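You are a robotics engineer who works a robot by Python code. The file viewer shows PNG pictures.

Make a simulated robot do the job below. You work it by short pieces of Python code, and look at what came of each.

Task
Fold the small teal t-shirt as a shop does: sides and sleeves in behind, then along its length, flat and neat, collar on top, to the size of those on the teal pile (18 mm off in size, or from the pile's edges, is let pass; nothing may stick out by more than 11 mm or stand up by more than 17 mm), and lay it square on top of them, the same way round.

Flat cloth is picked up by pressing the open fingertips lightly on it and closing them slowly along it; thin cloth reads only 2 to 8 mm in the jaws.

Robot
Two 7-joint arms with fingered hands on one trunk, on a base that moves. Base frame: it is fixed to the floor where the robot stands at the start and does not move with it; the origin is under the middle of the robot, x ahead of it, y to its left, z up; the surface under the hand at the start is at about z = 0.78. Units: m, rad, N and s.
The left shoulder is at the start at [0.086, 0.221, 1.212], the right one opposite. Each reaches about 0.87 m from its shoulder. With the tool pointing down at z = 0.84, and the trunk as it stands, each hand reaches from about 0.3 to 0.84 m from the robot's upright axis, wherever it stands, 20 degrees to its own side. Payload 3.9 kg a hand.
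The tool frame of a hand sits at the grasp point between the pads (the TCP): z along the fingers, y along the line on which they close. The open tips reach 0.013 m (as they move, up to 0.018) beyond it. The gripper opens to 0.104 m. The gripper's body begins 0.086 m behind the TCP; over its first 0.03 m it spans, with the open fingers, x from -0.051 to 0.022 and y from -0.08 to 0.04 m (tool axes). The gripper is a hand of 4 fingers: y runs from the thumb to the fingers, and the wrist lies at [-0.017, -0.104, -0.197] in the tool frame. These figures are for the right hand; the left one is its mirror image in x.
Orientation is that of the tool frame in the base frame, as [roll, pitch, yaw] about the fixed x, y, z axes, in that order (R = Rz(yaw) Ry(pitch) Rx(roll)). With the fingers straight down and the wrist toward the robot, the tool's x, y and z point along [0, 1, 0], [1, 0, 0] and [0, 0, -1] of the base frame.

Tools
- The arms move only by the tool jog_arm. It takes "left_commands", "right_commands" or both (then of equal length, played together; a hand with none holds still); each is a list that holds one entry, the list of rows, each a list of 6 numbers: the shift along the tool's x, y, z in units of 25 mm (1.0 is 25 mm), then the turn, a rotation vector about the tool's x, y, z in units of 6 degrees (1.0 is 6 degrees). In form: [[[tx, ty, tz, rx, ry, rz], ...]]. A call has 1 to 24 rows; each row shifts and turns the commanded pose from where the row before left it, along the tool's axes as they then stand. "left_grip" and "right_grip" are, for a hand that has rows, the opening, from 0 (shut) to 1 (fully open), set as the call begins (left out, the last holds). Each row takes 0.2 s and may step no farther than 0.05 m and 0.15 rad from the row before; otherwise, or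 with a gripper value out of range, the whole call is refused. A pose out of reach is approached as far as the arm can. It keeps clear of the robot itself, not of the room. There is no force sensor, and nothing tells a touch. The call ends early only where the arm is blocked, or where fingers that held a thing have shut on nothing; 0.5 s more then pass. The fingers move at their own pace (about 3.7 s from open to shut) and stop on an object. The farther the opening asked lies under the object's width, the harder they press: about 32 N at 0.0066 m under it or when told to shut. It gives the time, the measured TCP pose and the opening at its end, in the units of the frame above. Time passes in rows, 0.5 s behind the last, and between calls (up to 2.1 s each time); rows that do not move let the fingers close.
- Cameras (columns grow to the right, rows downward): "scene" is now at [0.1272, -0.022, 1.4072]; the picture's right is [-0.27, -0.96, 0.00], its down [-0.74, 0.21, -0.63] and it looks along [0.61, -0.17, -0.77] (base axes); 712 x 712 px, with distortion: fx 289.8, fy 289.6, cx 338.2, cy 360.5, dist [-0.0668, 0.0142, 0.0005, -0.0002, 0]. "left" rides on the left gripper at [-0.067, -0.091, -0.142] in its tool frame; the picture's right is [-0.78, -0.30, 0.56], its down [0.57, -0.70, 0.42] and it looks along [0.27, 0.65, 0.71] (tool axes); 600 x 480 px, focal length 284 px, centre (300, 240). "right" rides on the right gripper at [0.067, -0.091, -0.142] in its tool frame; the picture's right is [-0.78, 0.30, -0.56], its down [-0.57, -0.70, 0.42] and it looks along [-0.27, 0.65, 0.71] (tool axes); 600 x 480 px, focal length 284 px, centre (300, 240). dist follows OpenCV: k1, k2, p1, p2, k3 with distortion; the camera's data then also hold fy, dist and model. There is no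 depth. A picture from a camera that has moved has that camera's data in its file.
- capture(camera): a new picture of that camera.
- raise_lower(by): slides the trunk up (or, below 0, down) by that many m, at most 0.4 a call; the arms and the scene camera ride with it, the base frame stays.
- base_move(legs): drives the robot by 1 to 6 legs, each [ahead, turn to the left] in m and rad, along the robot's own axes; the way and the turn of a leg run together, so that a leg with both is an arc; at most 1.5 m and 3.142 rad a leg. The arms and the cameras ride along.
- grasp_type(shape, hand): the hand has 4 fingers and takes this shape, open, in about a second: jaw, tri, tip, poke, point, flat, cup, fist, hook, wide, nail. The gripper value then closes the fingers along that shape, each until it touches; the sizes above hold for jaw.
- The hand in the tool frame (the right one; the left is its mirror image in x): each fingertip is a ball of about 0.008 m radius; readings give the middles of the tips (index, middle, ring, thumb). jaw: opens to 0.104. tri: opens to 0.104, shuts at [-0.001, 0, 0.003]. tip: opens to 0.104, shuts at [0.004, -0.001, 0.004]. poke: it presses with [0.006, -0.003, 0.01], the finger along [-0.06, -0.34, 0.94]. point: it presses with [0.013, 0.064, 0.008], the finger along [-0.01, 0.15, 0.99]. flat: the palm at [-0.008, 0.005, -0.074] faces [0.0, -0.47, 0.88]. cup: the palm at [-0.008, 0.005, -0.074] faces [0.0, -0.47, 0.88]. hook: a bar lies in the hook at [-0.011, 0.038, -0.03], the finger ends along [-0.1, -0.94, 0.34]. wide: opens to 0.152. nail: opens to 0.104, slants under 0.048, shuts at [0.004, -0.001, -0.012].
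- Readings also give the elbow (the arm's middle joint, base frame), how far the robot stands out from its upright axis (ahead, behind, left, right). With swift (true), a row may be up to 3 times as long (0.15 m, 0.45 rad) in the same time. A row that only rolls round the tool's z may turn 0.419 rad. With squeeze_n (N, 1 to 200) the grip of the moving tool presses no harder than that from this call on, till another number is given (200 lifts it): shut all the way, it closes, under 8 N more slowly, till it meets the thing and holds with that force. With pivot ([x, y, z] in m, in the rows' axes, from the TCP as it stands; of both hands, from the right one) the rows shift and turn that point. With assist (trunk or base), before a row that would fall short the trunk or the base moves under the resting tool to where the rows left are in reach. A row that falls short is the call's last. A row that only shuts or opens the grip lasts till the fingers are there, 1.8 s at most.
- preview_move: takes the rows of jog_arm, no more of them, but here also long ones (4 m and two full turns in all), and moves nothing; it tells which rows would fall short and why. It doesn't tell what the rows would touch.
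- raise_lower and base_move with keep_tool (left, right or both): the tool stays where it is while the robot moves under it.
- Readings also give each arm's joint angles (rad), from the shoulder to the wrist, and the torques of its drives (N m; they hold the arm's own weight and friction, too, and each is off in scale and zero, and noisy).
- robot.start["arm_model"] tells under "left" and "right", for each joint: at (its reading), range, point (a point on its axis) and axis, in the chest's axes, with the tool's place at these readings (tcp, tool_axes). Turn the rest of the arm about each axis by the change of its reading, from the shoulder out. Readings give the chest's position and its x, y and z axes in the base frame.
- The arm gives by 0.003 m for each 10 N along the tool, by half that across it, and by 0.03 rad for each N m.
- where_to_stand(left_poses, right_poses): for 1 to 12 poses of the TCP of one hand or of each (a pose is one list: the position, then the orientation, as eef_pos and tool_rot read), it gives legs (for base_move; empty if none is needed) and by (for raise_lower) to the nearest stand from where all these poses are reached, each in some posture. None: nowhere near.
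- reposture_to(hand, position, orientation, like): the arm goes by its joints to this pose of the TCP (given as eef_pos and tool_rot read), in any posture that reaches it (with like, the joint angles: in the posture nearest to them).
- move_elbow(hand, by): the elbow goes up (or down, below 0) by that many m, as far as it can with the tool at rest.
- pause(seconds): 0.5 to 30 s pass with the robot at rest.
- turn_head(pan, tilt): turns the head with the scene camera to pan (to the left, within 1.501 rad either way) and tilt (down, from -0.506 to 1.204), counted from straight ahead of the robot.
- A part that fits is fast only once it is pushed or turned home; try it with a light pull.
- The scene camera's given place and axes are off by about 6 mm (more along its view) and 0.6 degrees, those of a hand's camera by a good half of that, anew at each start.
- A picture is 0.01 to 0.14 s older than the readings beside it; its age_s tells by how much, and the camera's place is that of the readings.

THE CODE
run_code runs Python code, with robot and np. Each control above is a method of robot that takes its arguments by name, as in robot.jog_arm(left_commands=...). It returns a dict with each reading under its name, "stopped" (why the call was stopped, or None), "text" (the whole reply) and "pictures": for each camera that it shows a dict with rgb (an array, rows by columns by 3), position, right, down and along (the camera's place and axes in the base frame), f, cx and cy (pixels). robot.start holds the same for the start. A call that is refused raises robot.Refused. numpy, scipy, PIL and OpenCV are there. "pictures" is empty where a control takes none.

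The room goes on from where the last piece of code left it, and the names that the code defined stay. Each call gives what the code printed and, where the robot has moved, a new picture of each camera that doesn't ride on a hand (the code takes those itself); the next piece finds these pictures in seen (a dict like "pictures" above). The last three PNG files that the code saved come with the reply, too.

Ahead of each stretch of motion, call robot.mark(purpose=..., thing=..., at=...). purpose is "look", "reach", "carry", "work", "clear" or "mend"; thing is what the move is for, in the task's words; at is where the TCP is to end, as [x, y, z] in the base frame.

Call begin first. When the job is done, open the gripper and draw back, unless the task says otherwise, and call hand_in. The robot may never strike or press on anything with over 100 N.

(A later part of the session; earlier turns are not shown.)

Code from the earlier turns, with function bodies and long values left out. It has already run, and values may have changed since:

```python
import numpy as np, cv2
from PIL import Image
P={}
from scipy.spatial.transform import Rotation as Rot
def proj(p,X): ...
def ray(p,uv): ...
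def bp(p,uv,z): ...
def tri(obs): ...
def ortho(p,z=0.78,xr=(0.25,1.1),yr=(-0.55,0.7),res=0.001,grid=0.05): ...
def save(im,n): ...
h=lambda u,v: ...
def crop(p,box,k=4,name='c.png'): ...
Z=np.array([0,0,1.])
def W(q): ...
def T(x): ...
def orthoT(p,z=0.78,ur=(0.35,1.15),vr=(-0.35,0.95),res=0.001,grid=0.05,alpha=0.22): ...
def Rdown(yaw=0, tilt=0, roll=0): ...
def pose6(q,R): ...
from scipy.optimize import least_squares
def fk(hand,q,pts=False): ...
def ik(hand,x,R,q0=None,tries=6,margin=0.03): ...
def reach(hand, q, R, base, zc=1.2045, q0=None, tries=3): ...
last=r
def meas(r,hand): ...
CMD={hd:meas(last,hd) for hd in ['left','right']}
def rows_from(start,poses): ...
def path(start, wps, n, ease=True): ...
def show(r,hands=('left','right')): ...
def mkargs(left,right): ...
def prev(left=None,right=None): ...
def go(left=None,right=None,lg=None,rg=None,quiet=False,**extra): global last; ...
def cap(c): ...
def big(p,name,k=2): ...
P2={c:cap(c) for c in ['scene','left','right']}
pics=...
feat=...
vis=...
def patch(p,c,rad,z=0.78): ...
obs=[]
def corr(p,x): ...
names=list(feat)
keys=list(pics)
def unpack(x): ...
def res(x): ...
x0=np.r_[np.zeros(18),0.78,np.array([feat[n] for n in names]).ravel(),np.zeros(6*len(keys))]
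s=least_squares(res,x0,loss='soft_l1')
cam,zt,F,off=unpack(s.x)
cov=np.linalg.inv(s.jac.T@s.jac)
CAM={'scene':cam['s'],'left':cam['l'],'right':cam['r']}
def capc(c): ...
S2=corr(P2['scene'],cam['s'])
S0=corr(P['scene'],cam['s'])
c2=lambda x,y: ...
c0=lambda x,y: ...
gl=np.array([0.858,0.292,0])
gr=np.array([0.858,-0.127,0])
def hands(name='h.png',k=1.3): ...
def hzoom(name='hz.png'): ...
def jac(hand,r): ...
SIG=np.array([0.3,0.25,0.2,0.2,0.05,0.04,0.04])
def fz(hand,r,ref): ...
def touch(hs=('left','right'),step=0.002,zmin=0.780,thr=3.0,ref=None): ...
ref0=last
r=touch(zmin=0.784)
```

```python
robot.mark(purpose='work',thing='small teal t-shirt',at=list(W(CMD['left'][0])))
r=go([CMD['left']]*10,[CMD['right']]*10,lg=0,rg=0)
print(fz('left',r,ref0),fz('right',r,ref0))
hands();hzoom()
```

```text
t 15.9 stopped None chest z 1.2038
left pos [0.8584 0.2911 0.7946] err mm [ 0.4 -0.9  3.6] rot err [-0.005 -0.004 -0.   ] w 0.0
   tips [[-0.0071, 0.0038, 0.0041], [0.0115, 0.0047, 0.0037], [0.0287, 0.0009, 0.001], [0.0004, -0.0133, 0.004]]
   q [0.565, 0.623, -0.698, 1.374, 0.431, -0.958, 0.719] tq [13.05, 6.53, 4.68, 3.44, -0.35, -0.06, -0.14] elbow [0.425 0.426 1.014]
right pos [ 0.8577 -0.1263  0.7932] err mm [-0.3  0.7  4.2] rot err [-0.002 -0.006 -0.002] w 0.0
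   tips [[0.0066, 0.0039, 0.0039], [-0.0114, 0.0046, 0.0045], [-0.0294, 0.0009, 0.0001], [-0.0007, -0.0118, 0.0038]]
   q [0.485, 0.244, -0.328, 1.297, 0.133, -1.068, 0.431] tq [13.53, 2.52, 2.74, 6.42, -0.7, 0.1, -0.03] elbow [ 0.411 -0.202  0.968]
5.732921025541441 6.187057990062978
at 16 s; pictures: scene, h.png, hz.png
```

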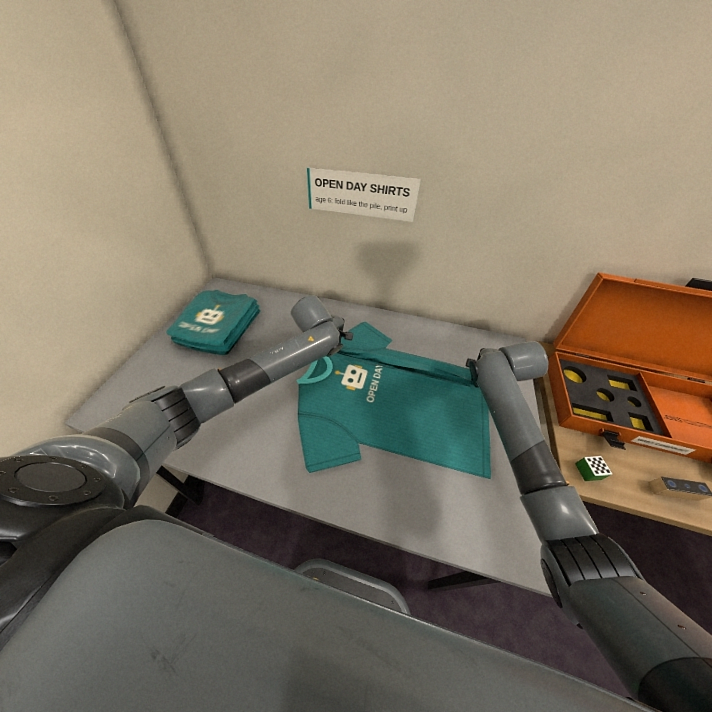

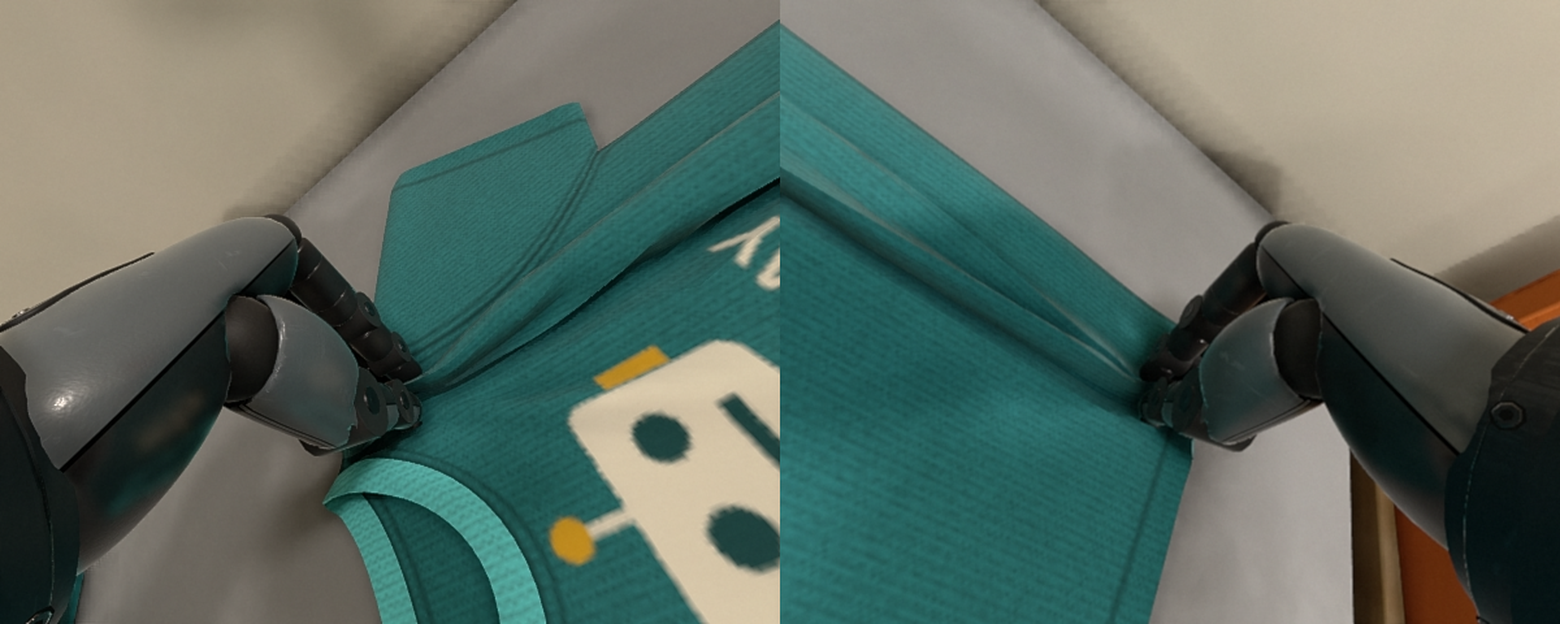

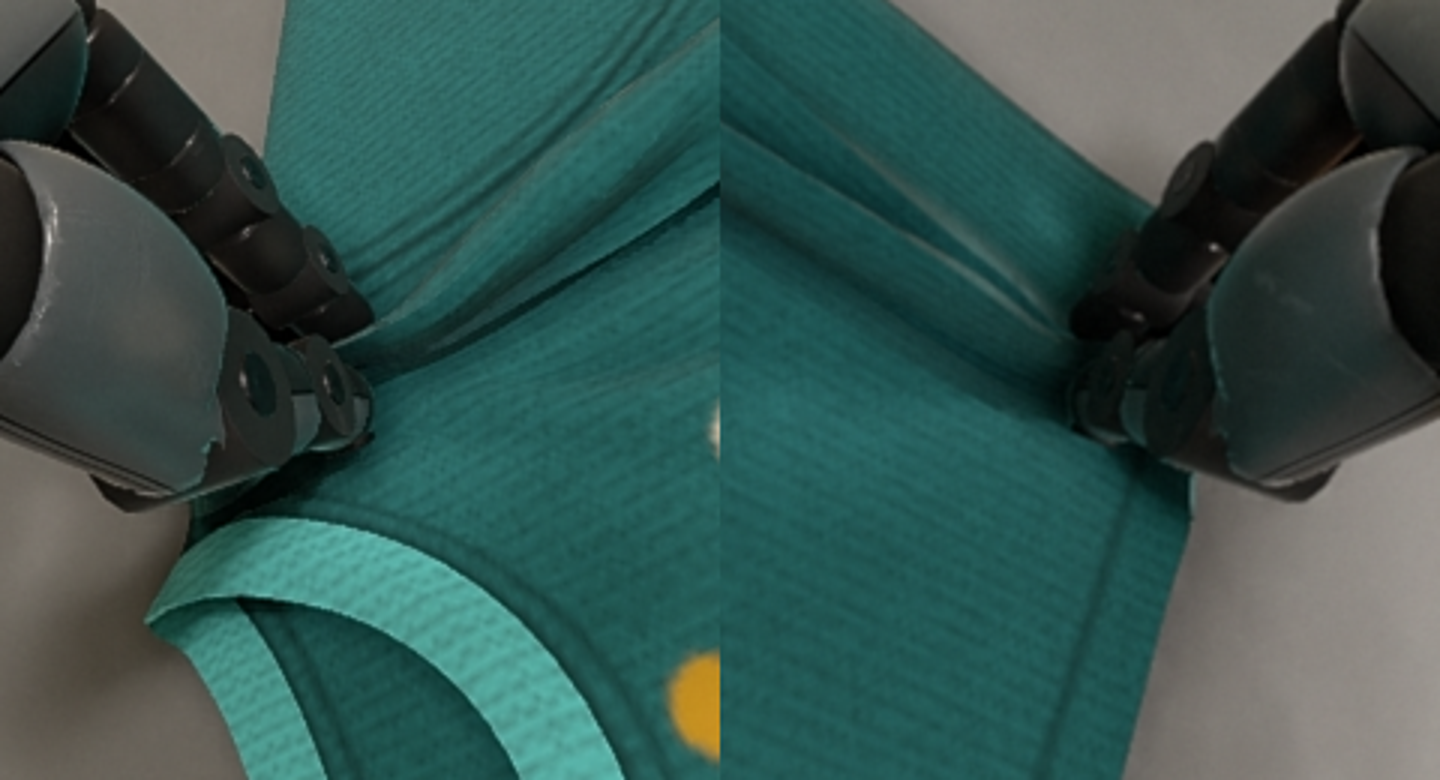

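```python
robot.mark(purpose='work',thing='small teal t-shirt',at=list(W([0.865,0.294,0.92])))
r=go(path(CMD['left'],[([0.865,0.294,0.92],Rdown())],8),path(CMD['right'],[([0.865,-0.129,0.92],Rdown())],8))
hands()
def sc(name='s.png',box=(200,230,600,560),k=3):
    p=capc('scene'); crop(p,box,k,name); return p
sc();
```

```text
t 18.0 stopped None chest z 1.2038
left pos [0.8653 0.2938 0.9193] err mm [ 0.3 -0.2 -0.7] rot err [-0.005  0.001  0.004] w 0.0
   tips [[-0.0071, 0.0038, 0.0041], [0.0115, 0.0047, 0.0037], [0.0287, 0.0009, 0.001], [0.0004, -0.0133, 0.004]]
   q [0.661, 0.719, -0.581, 1.581, 0.565, -1.232, 0.679] tq [18.23, 7.75, 7.23, 3.93, -0.93, 0.34, -0.14] elbow [0.444 0.446 1.049]
right pos [ 0.8647 -0.1284  0.9206] err mm [-0.3  0.6  0.6] rot err [-0.    -0.002 -0.002] w 0.0
   tips [[0.0068, 0.0024, 0.0047], [-0.0114, 0.0046, 0.0045], [-0.0286, 0.0, 0.0004], [-0.0012, -0.0098, 0.0024]]
   q [0.6, 0.284, -0.248, 1.501, 0.204, -1.384, 0.394] tq [18.34, 3.29, 3.9, 8.26, -1.19, 0.77, 0.0] elbow [ 0.44  -0.209  0.992]
at 18 s; pictures: scene, h.png, s.png
```

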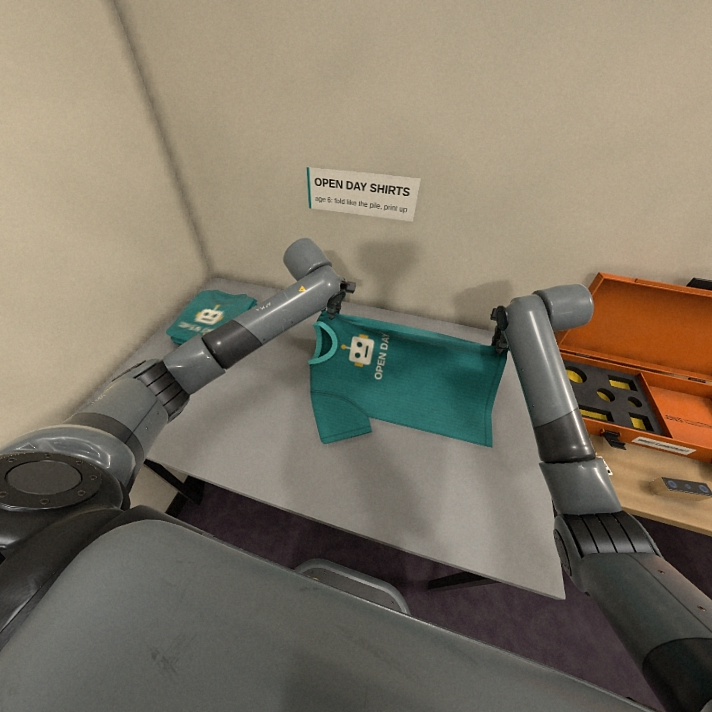

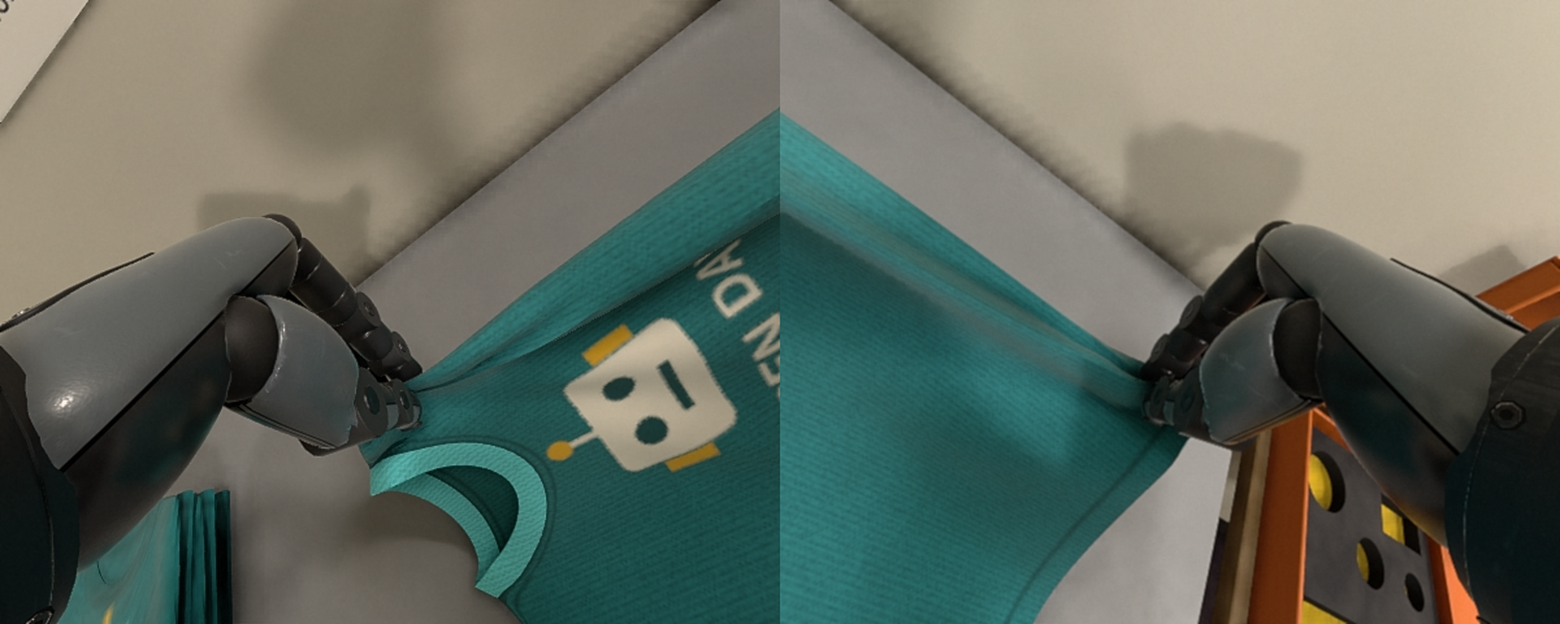

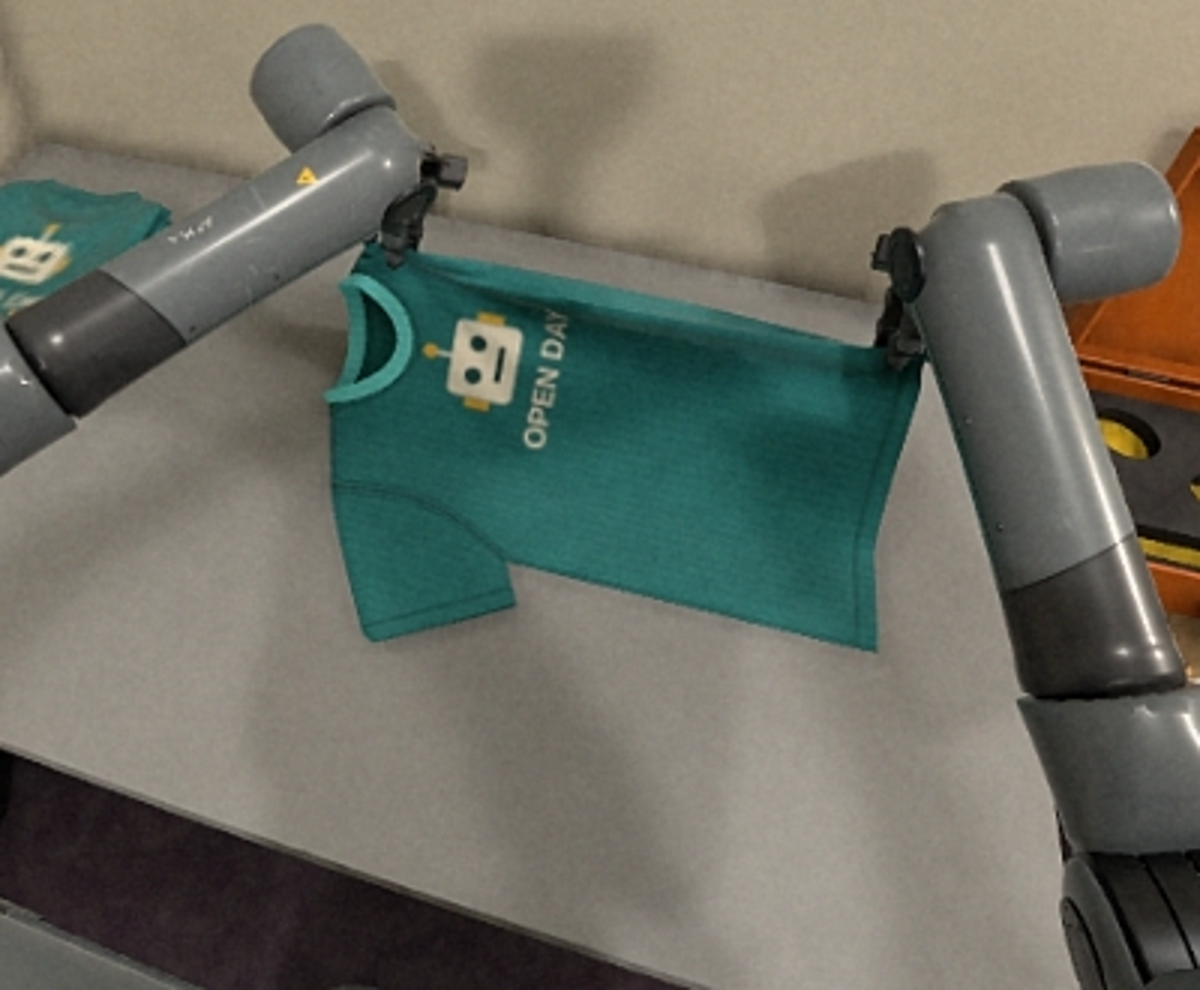

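```python
Lp=path(CMD['left'],[([0.92,0.294,1.06],Rdown(0,6)),([0.975,0.294,1.165],Rdown(0,15))],16)
Rp=path(CMD['right'],[([0.92,-0.129,1.06],Rdown(0,6)),([0.975,-0.129,1.165],Rdown(0,15))],16)
pr=prev(Lp,Rp)
if 'every row' in pr['text']:
    robot.mark(purpose='work',thing='small teal t-shirt',at=list(W(Lp[-1][0])))
    go(Lp,Rp); hands(); sc(box=(200,150,600,500))
```

```text
every row is in reach
left fingertips at the last pose, as now bent (base frame): [[1.016, -0.095, 1.162], [1.024, -0.079, 1.162], [1.027, -0.06, 1.164], [1.004, -0.082, 1.158]]
right fingertips at the last pose, as now bent (base frame): [[0.864, -0.475, 1.162], [0.86, -0.493, 1.162], [0.848, -0.507, 1.165], [0.85, -0.478, 1.16]]
t 22.0 stopped None chest z 1.205
left pos [0.9751 0.2935 1.1641] err mm [ 0.1 -0.5 -0.9] rot err [ 0.     0.003 -0.002] w 0.0
   tips [[-0.0067, 0.0042, 0.005], [0.0119, 0.0046, 0.0052], [0.0287, 0.0009, 0.001], [0.001, -0.012, 0.0048]]
   q [1.166, 0.677, -0.522, 1.237, 0.642, -1.243, 0.522] tq [21.68, 9.79, 6.08, 3.4, -1.06, 0.82, -0.14] elbow [0.526 0.4   1.164]
right pos [ 0.976  -0.1292  1.1657] err mm [ 1.  -0.2  0.7] rot err [-0.003 -0.002  0.001] w 0.0
   tips [[0.0068, 0.0024, 0.0047], [-0.0114, 0.0046, 0.0045], [-0.0286, 0.0, 0.0004], [-0.0025, -0.0096, 0.0032]]
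   q [1.155, 0.353, -0.18, 1.15, 0.281, -1.339, 0.337] tq [21.93, 5.29, 3.65, 7.92, -1.2, 1.08, 0.05] elbow [ 0.537 -0.188  1.134]
at 23 s; pictures: scene, h.png, s.png
```

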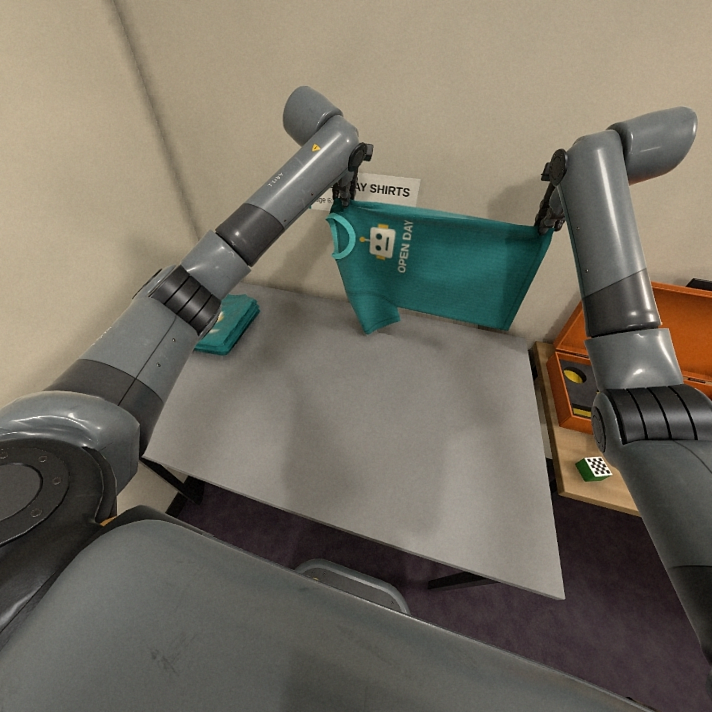

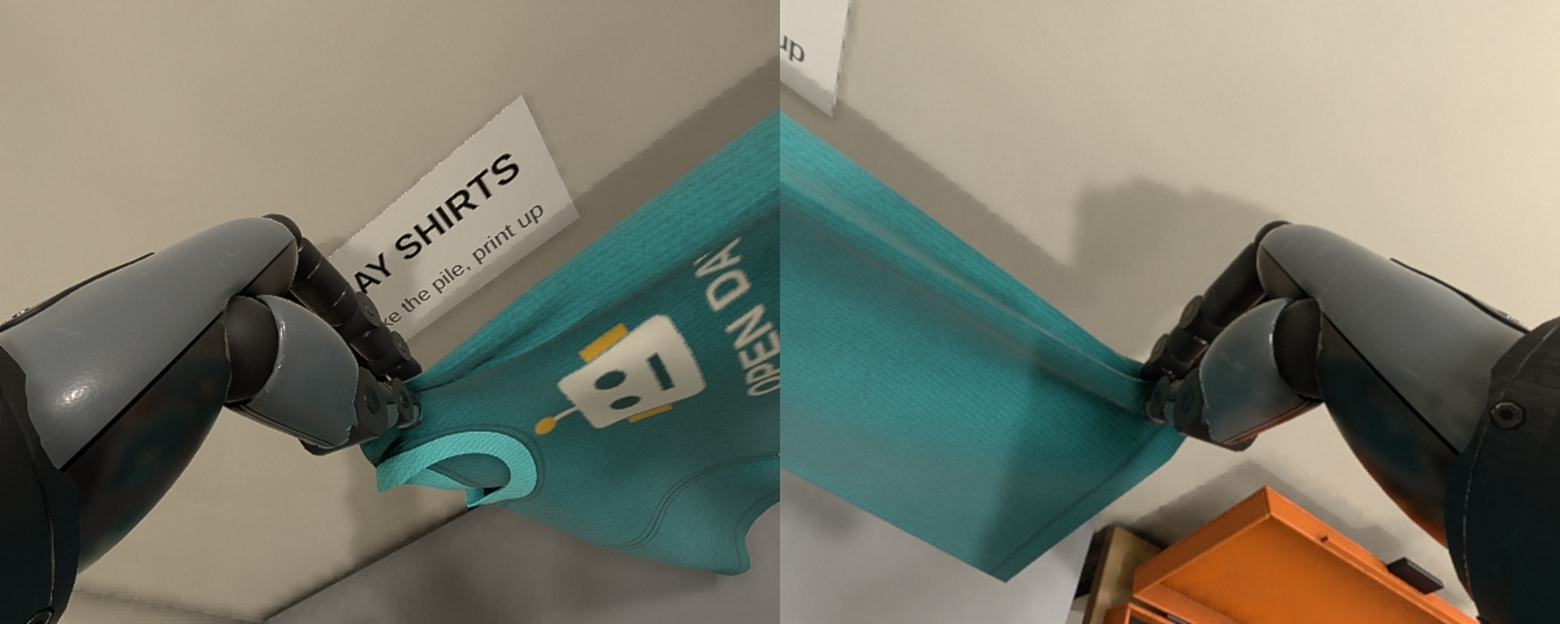

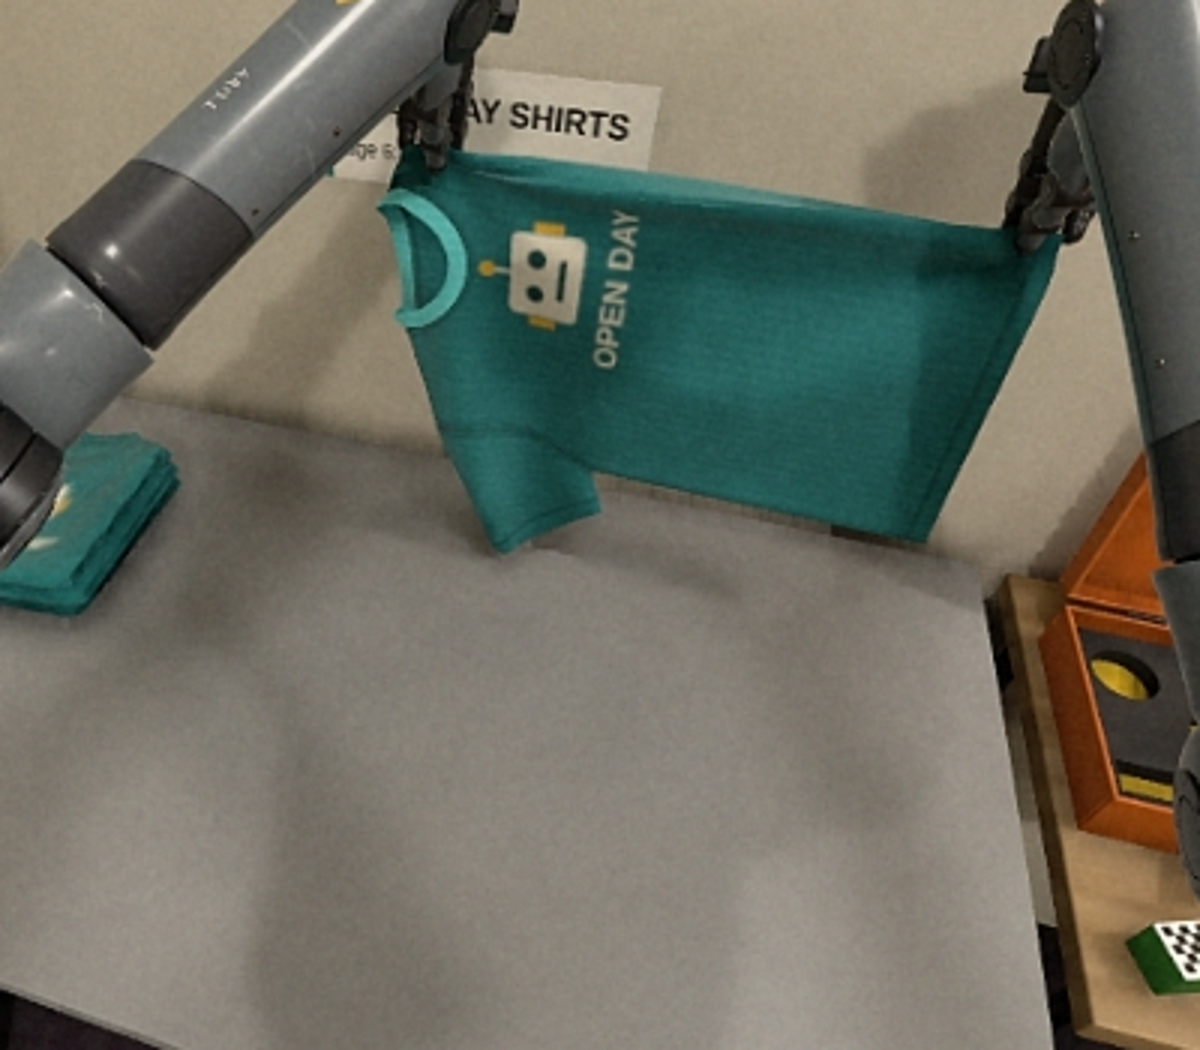

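```python
a,b=capc('left'),capc('right'); s_=capc('scene')
def sp(x,y,box=(200,150),k=3): return np.array([box[0]+x/k-0.5+0.5/k,box[1]+y/k-0.5+0.5/k])
def hp(x,y,k=1.3): return np.array([(x%780)/k,y/k])
for o in [[(s_,sp(503,553)),(a,hp(747,572))],[(s_,sp(925,542)),(b,hp(1005,582))],[(s_,sp(398,318)),(a,hp(470,506))],[(s_,sp(378,207)),(a,hp(378,490))]]:
    X,e=tri(o); print(np.round(T(X),3),e)
def lay(v): return [([0.955,v,1.15],Rdown(0,15)),([0.86,v,1.075],Rdown(0,18)),([0.72,v,0.94],Rdown(0,24)),([0.63,v,0.85],Rdown(0,30))]
Lp=path(CMD['left'],lay(0.294),22);Rp=path(CMD['right'],lay(-0.129),22)
prev(Lp+[([0.6,0.294,0.82],Rdown(0,32)),([0.57,0.294,0.80],Rdown(0,35)),([0.55,0.294,0.80],Rdown(0,35))][:2],Rp+[([0.6,-0.129,0.82],Rdown(0,32)),([0.57,-0.129,0.80],Rdown(0,35))]);
```

```text
[0.932 0.202 0.804] [array([ 0.5, -0. ]), array([-1. ,  0.9])]
[ 0.95  -0.161  0.906] [array([0.4, 0.1]), array([-0.6, -0.5])]
[0.982 0.331 1.013] [array([-1. , -0.4]), array([ 2.5, -1.3])]
[0.959 0.337 1.119] [array([-0.4, -0.3]), array([ 1.5, -0.4])]
every row is in reach
left fingertips at the last pose, as now bent (base frame): [[0.641, 0.054, 0.799], [0.649, 0.07, 0.798], [0.65, 0.089, 0.799], [0.632, 0.066, 0.789]]
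right fingertips at the last pose, as now bent (base frame): [[0.488, -0.325, 0.798], [0.484, -0.343, 0.799], [0.471, -0.357, 0.8], [0.475, -0.33, 0.792]]
at 23 s; pictures: scene
```

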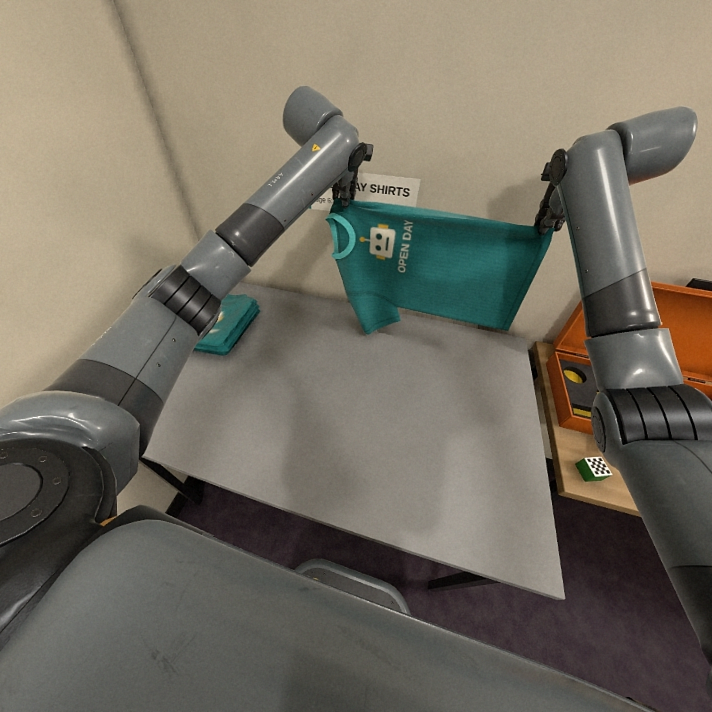

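```python
def lay(v): return [([0.965,v,1.143],Rdown(0,15)),([0.92,v,1.125],Rdown(0,16)),([0.86,v,1.095],Rdown(0,18)),([0.76,v,1.015],Rdown(0,22))]
Lp=path(CMD['left'],lay(0.294),14);Rp=path(CMD['right'],lay(-0.129),14)
robot.mark(purpose='work',thing='small teal t-shirt',at=list(W(Lp[-1][0])))
go(Lp,Rp); hands(); sc(box=(200,200,600,550))
def lay2(v): return [([0.64,v,0.90],Rdown(0,28)),([0.56,v,0.822],Rdown(0,32)),([0.53,v,0.80],Rdown(0,33))]
prev(path(CMD['left'],lay2(0.294),16),path(CMD['right'],lay2(-0.129),16));
```

```text
t 26.5 stopped None chest z 1.2052
left pos [0.7598 0.2932 1.0149] err mm [-0.2 -0.8 -0.1] rot err [ 0.     0.005 -0.002] w 0.0
   tips [[-0.0067, 0.0042, 0.005], [0.0119, 0.0046, 0.0052], [0.0287, 0.0009, 0.001], [0.001, -0.012, 0.0048]]
   q [0.23, 0.908, -0.396, 2.251, 0.211, -1.19, 0.902] tq [11.39, 7.75, 7.18, 3.74, -1.04, 0.29, -0.14] elbow [0.333 0.508 1.031]
right pos [ 0.7598 -0.1287  1.015 ] err mm [-0.2  0.3  0. ] rot err [ 0.003 -0.002  0.001] w 0.0
   tips [[0.0068, 0.0024, 0.0047], [-0.0108, 0.0067, 0.005], [-0.0286, 0.0, 0.0004], [-0.0025, -0.0096, 0.0032]]
   q [0.206, 0.319, -0.269, 2.199, -0.033, -1.337, 0.457] tq [11.77, 1.28, 3.61, 7.58, -1.14, 0.88, 0.06] elbow [ 0.333 -0.234  0.94 ]
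every row is in reach
left fingertips at the last pose, as now bent (base frame): [[0.604, 0.069, 0.798], [0.612, 0.085, 0.798], [0.613, 0.103, 0.799], [0.594, 0.081, 0.79]]
right fingertips at the last pose, as now bent (base frame): [[0.451, -0.311, 0.798], [0.448, -0.329, 0.799], [0.434, -0.343, 0.8], [0.438, -0.315, 0.792]]
at 28 s; pictures: scene, h.png, s.png
```

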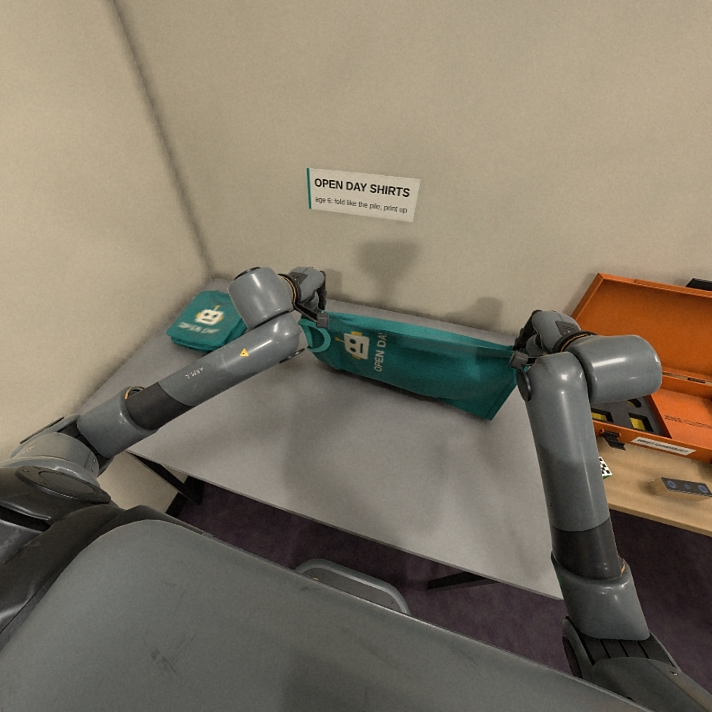

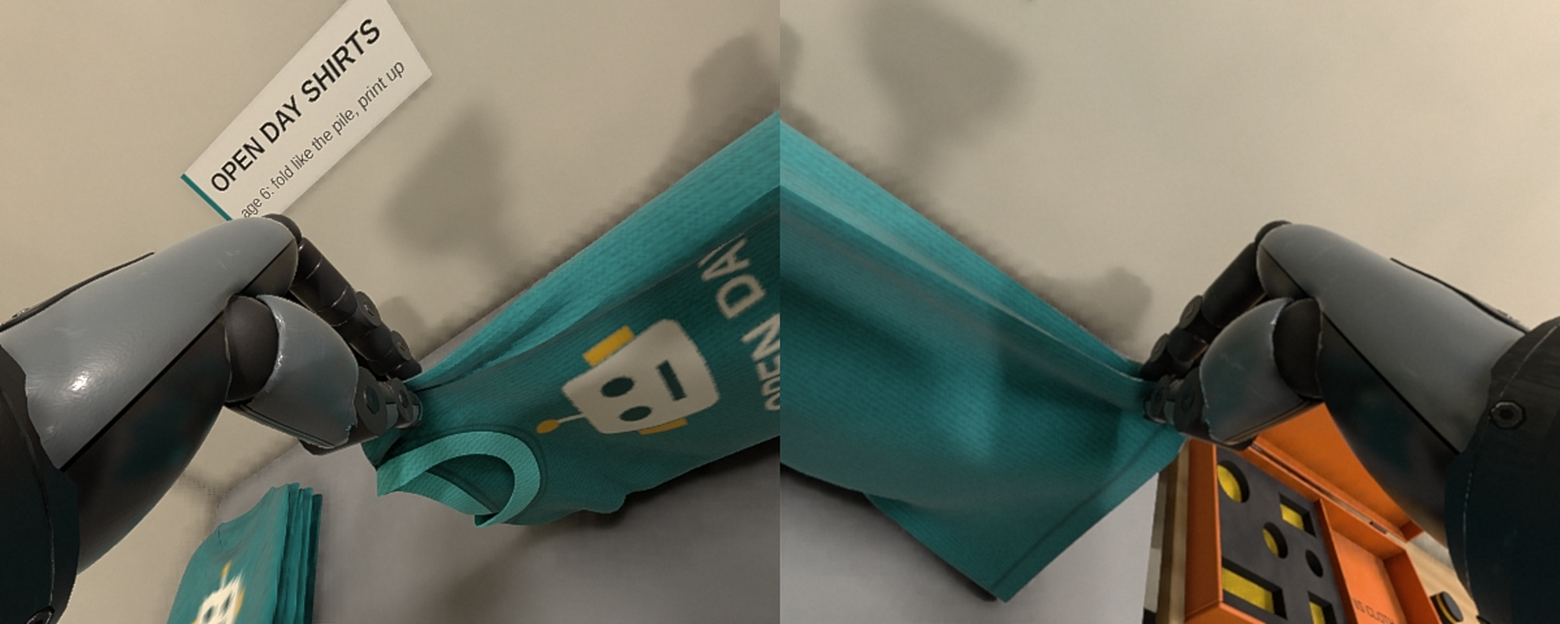

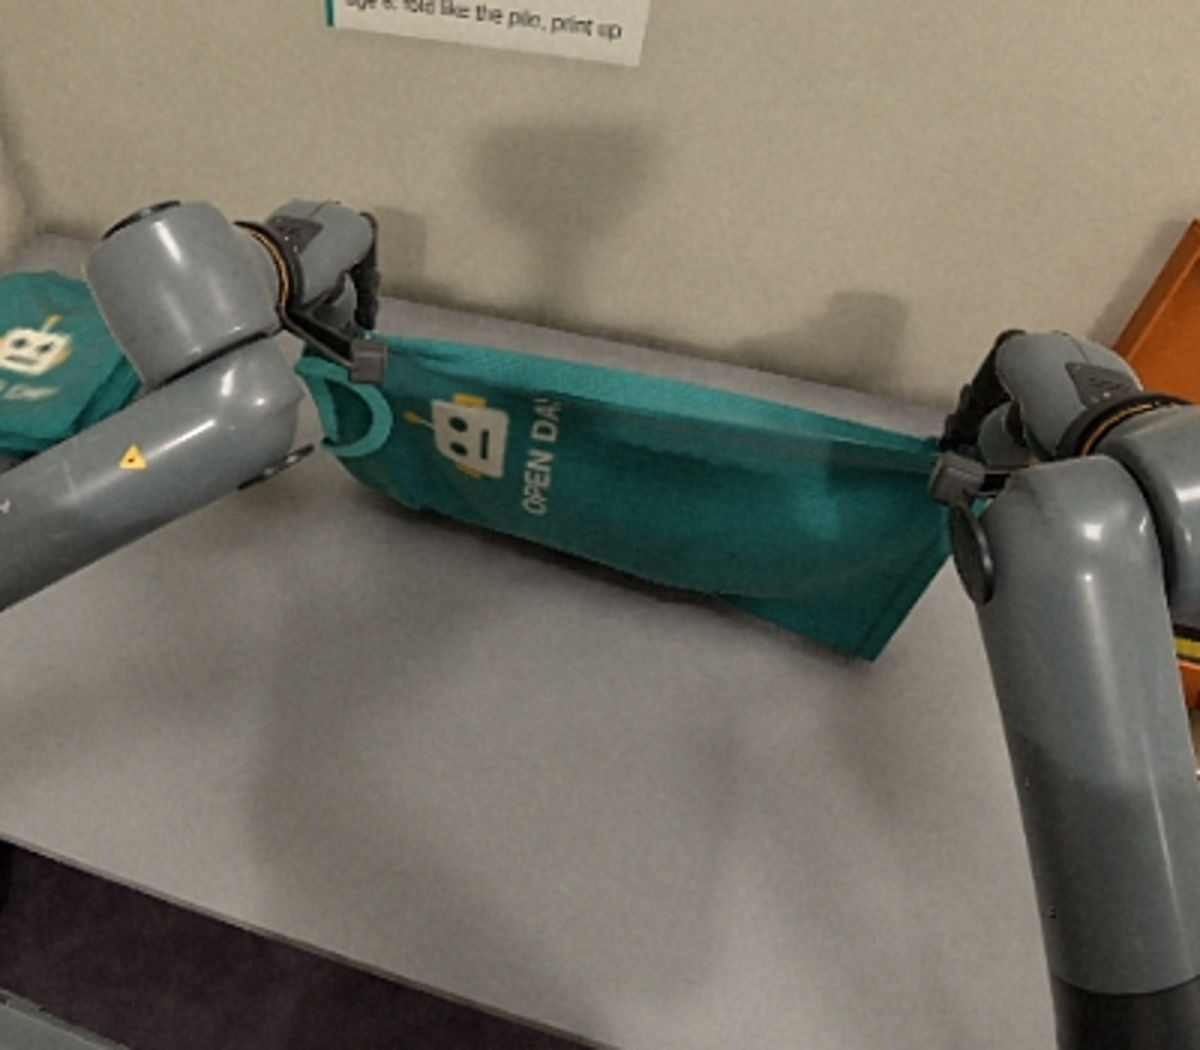

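```python
a,b=capc('left'),capc('right'); s_=capc('scene')
X,e=tri([(s_,sp(873,660,(200,200))),(b,hp(1005,601))]); print(np.round(T(X),3),e)
print(T(bp(s_,[sp(873,660,(200,200)),sp(720,597,(200,200)),sp(420,510,(200,200))],0.783)))
def lay2(v): return [([0.72,v,0.998],Rdown(0,24)),([0.66,v,0.945],Rdown(0,27))]
Lp=path(CMD['left'],lay2(0.294),8);Rp=path(CMD['right'],lay2(-0.129),8)
robot.mark(purpose='work',thing='small teal t-shirt',at=list(W(Lp[-1][0])))
go(Lp,Rp); hands(); sc(box=(200,250,600,600))
```

```text
[ 0.739 -0.153  0.797] [array([0.5, 0.2]), array([-1. , -0.9])]
[[ 0.74965889 -0.15716197  0.783     ]
 [ 0.77527754 -0.02915126  0.783     ]
 [ 0.78997576  0.24646739  0.783     ]]
t 29.7 stopped None chest z 1.2043
left pos [0.6595 0.2941 0.9446] err mm [-0.5  0.1 -0.4] rot err [0.001 0.002 0.001] w 0.0
   tips [[-0.0067, 0.0042, 0.005], [0.0119, 0.0046, 0.0052], [0.0287, 0.0009, 0.001], [0.001, -0.012, 0.0048]]
   q [-0.281, 0.866, -0.405, 2.424, -0.265, -0.941, 1.028] tq [4.65, 6.54, 5.35, 5.85, -0.99, 0.27, -0.04] elbow [0.197 0.503 1.011]
right pos [ 0.6598 -0.1279  0.9456] err mm [-0.2  1.1  0.6] rot err [-0. -0. -0.] w 0.0
   tips [[0.0068, 0.0024, 0.0047], [-0.0108, 0.0067, 0.005], [-0.0286, 0.0, 0.0004], [-0.0025, -0.0096, 0.0032]]
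   q [-0.309, 0.319, -0.401, 2.409, -0.316, -0.988, 0.515] tq [4.97, 0.28, 2.66, 9.83, -1.18, 0.82, 0.0] elbow [ 0.174 -0.232  0.932]
at 31 s; pictures: scene, h.png, s.png
```

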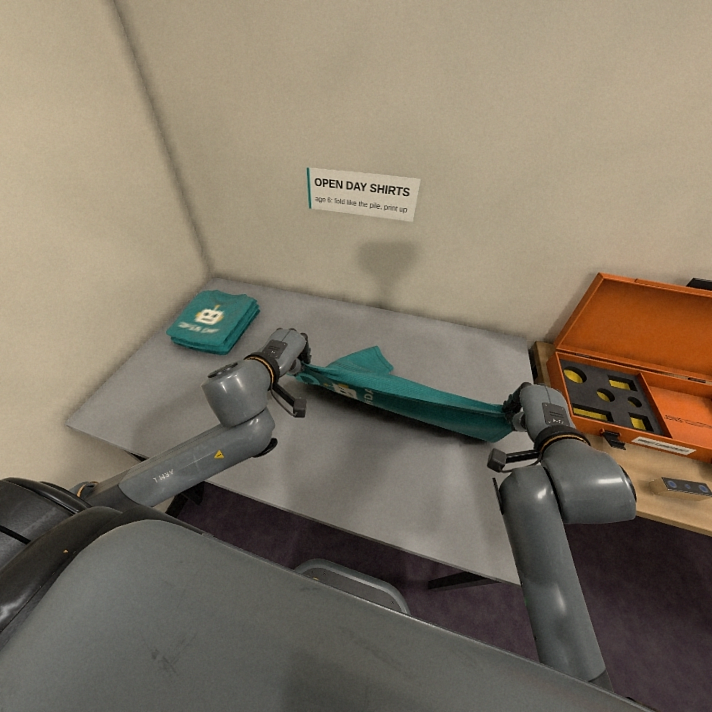

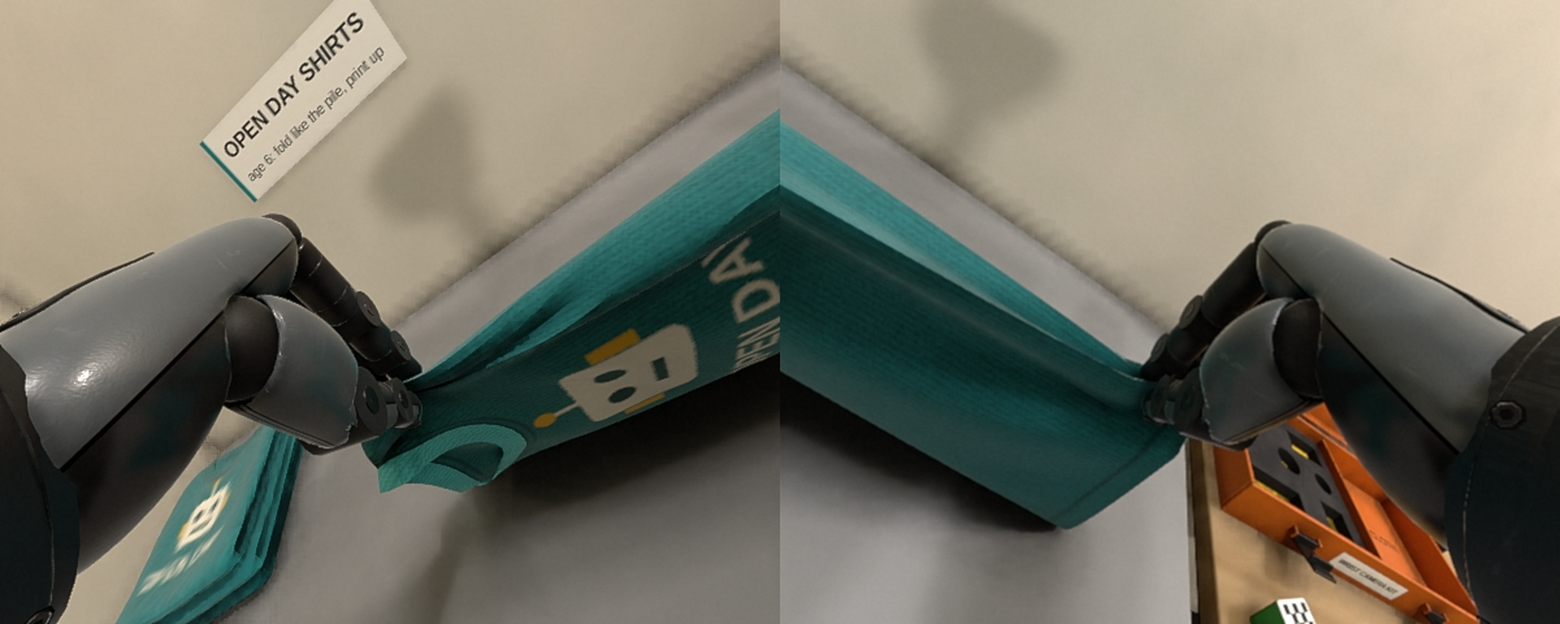

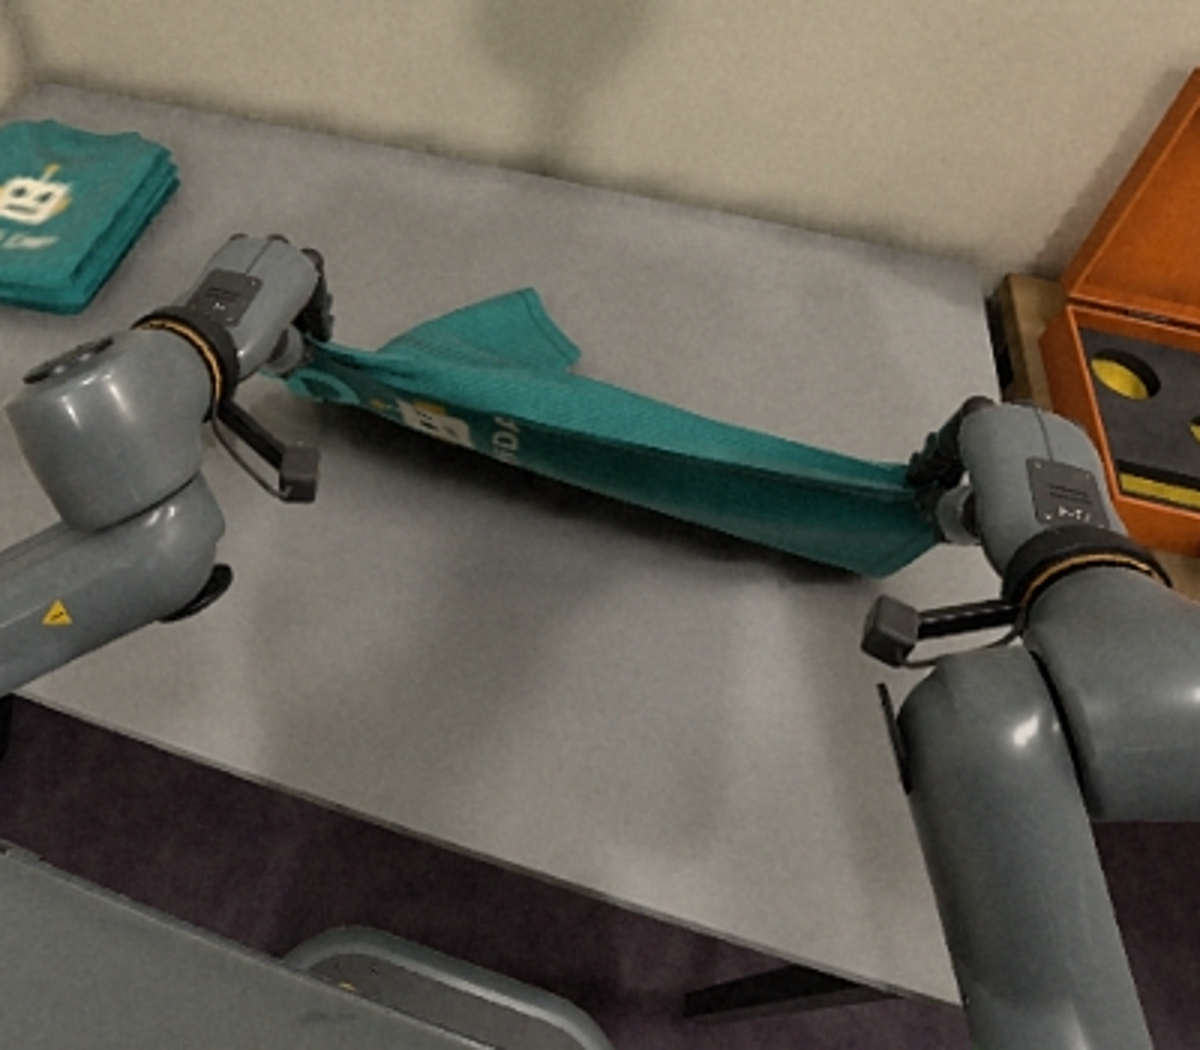

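```python
def lay3(v): return [([0.60,v,0.885],Rdown(0,28)),([0.555,v,0.83],Rdown(0,28)),([0.525,v,0.806],Rdown(0,28))]
Lp=path(CMD['left'],lay3(0.294),12);Rp=path(CMD['right'],lay3(-0.129),12)
pr=prev(Lp,Rp)
if 'every row' in pr['text']:
    robot.mark(purpose='work',thing='small teal t-shirt',at=list(W(Lp[-1][0])))
    go(Lp,Rp); hands(); s_=sc(box=(200,280,600,600))
```

```text
every row is in reach
left fingertips at the last pose, as now bent (base frame): [[0.599, 0.07, 0.804], [0.607, 0.087, 0.804], [0.609, 0.105, 0.805], [0.589, 0.083, 0.796]]
right fingertips at the last pose, as now bent (base frame): [[0.446, -0.309, 0.804], [0.444, -0.327, 0.805], [0.43, -0.341, 0.806], [0.433, -0.313, 0.799]]
t 33.5 stopped None chest z 1.2041
left pos [0.5251 0.2934 0.8058] err mm [ 0.1 -0.6 -0.2] rot err [-0.    -0.002 -0.003] w 0.0
   tips [[-0.0072, 0.0039, 0.0046], [0.0119, 0.0046, 0.0052], [0.0287, 0.0009, 0.001], [0.001, -0.012, 0.0048]]
   q [-0.906, 0.431, -0.328, 2.176, -1.183, -0.246, 1.403] tq [-4.35, 2.71, 1.81, 7.06, -0.14, -0.2, -0.05] elbow [0.019 0.377 1.029]
right pos [ 0.5246 -0.1284  0.8059] err mm [-0.4  0.6 -0.1] rot err [-0.002  0.002 -0.003] w 0.0
   tips [[0.0068, 0.0024, 0.0047], [-0.0108, 0.0067, 0.005], [-0.0286, 0.0, 0.0004], [-0.0025, -0.0096, 0.0032]]
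   q [-0.951, 0.178, -0.405, 2.201, -0.948, -0.204, 0.904] tq [-3.08, 0.44, 0.48, 10.14, -0.54, 0.2, -0.04] elbow [ 0.009 -0.162  1.019]
at 34 s; pictures: scene, h.png, s.png
```

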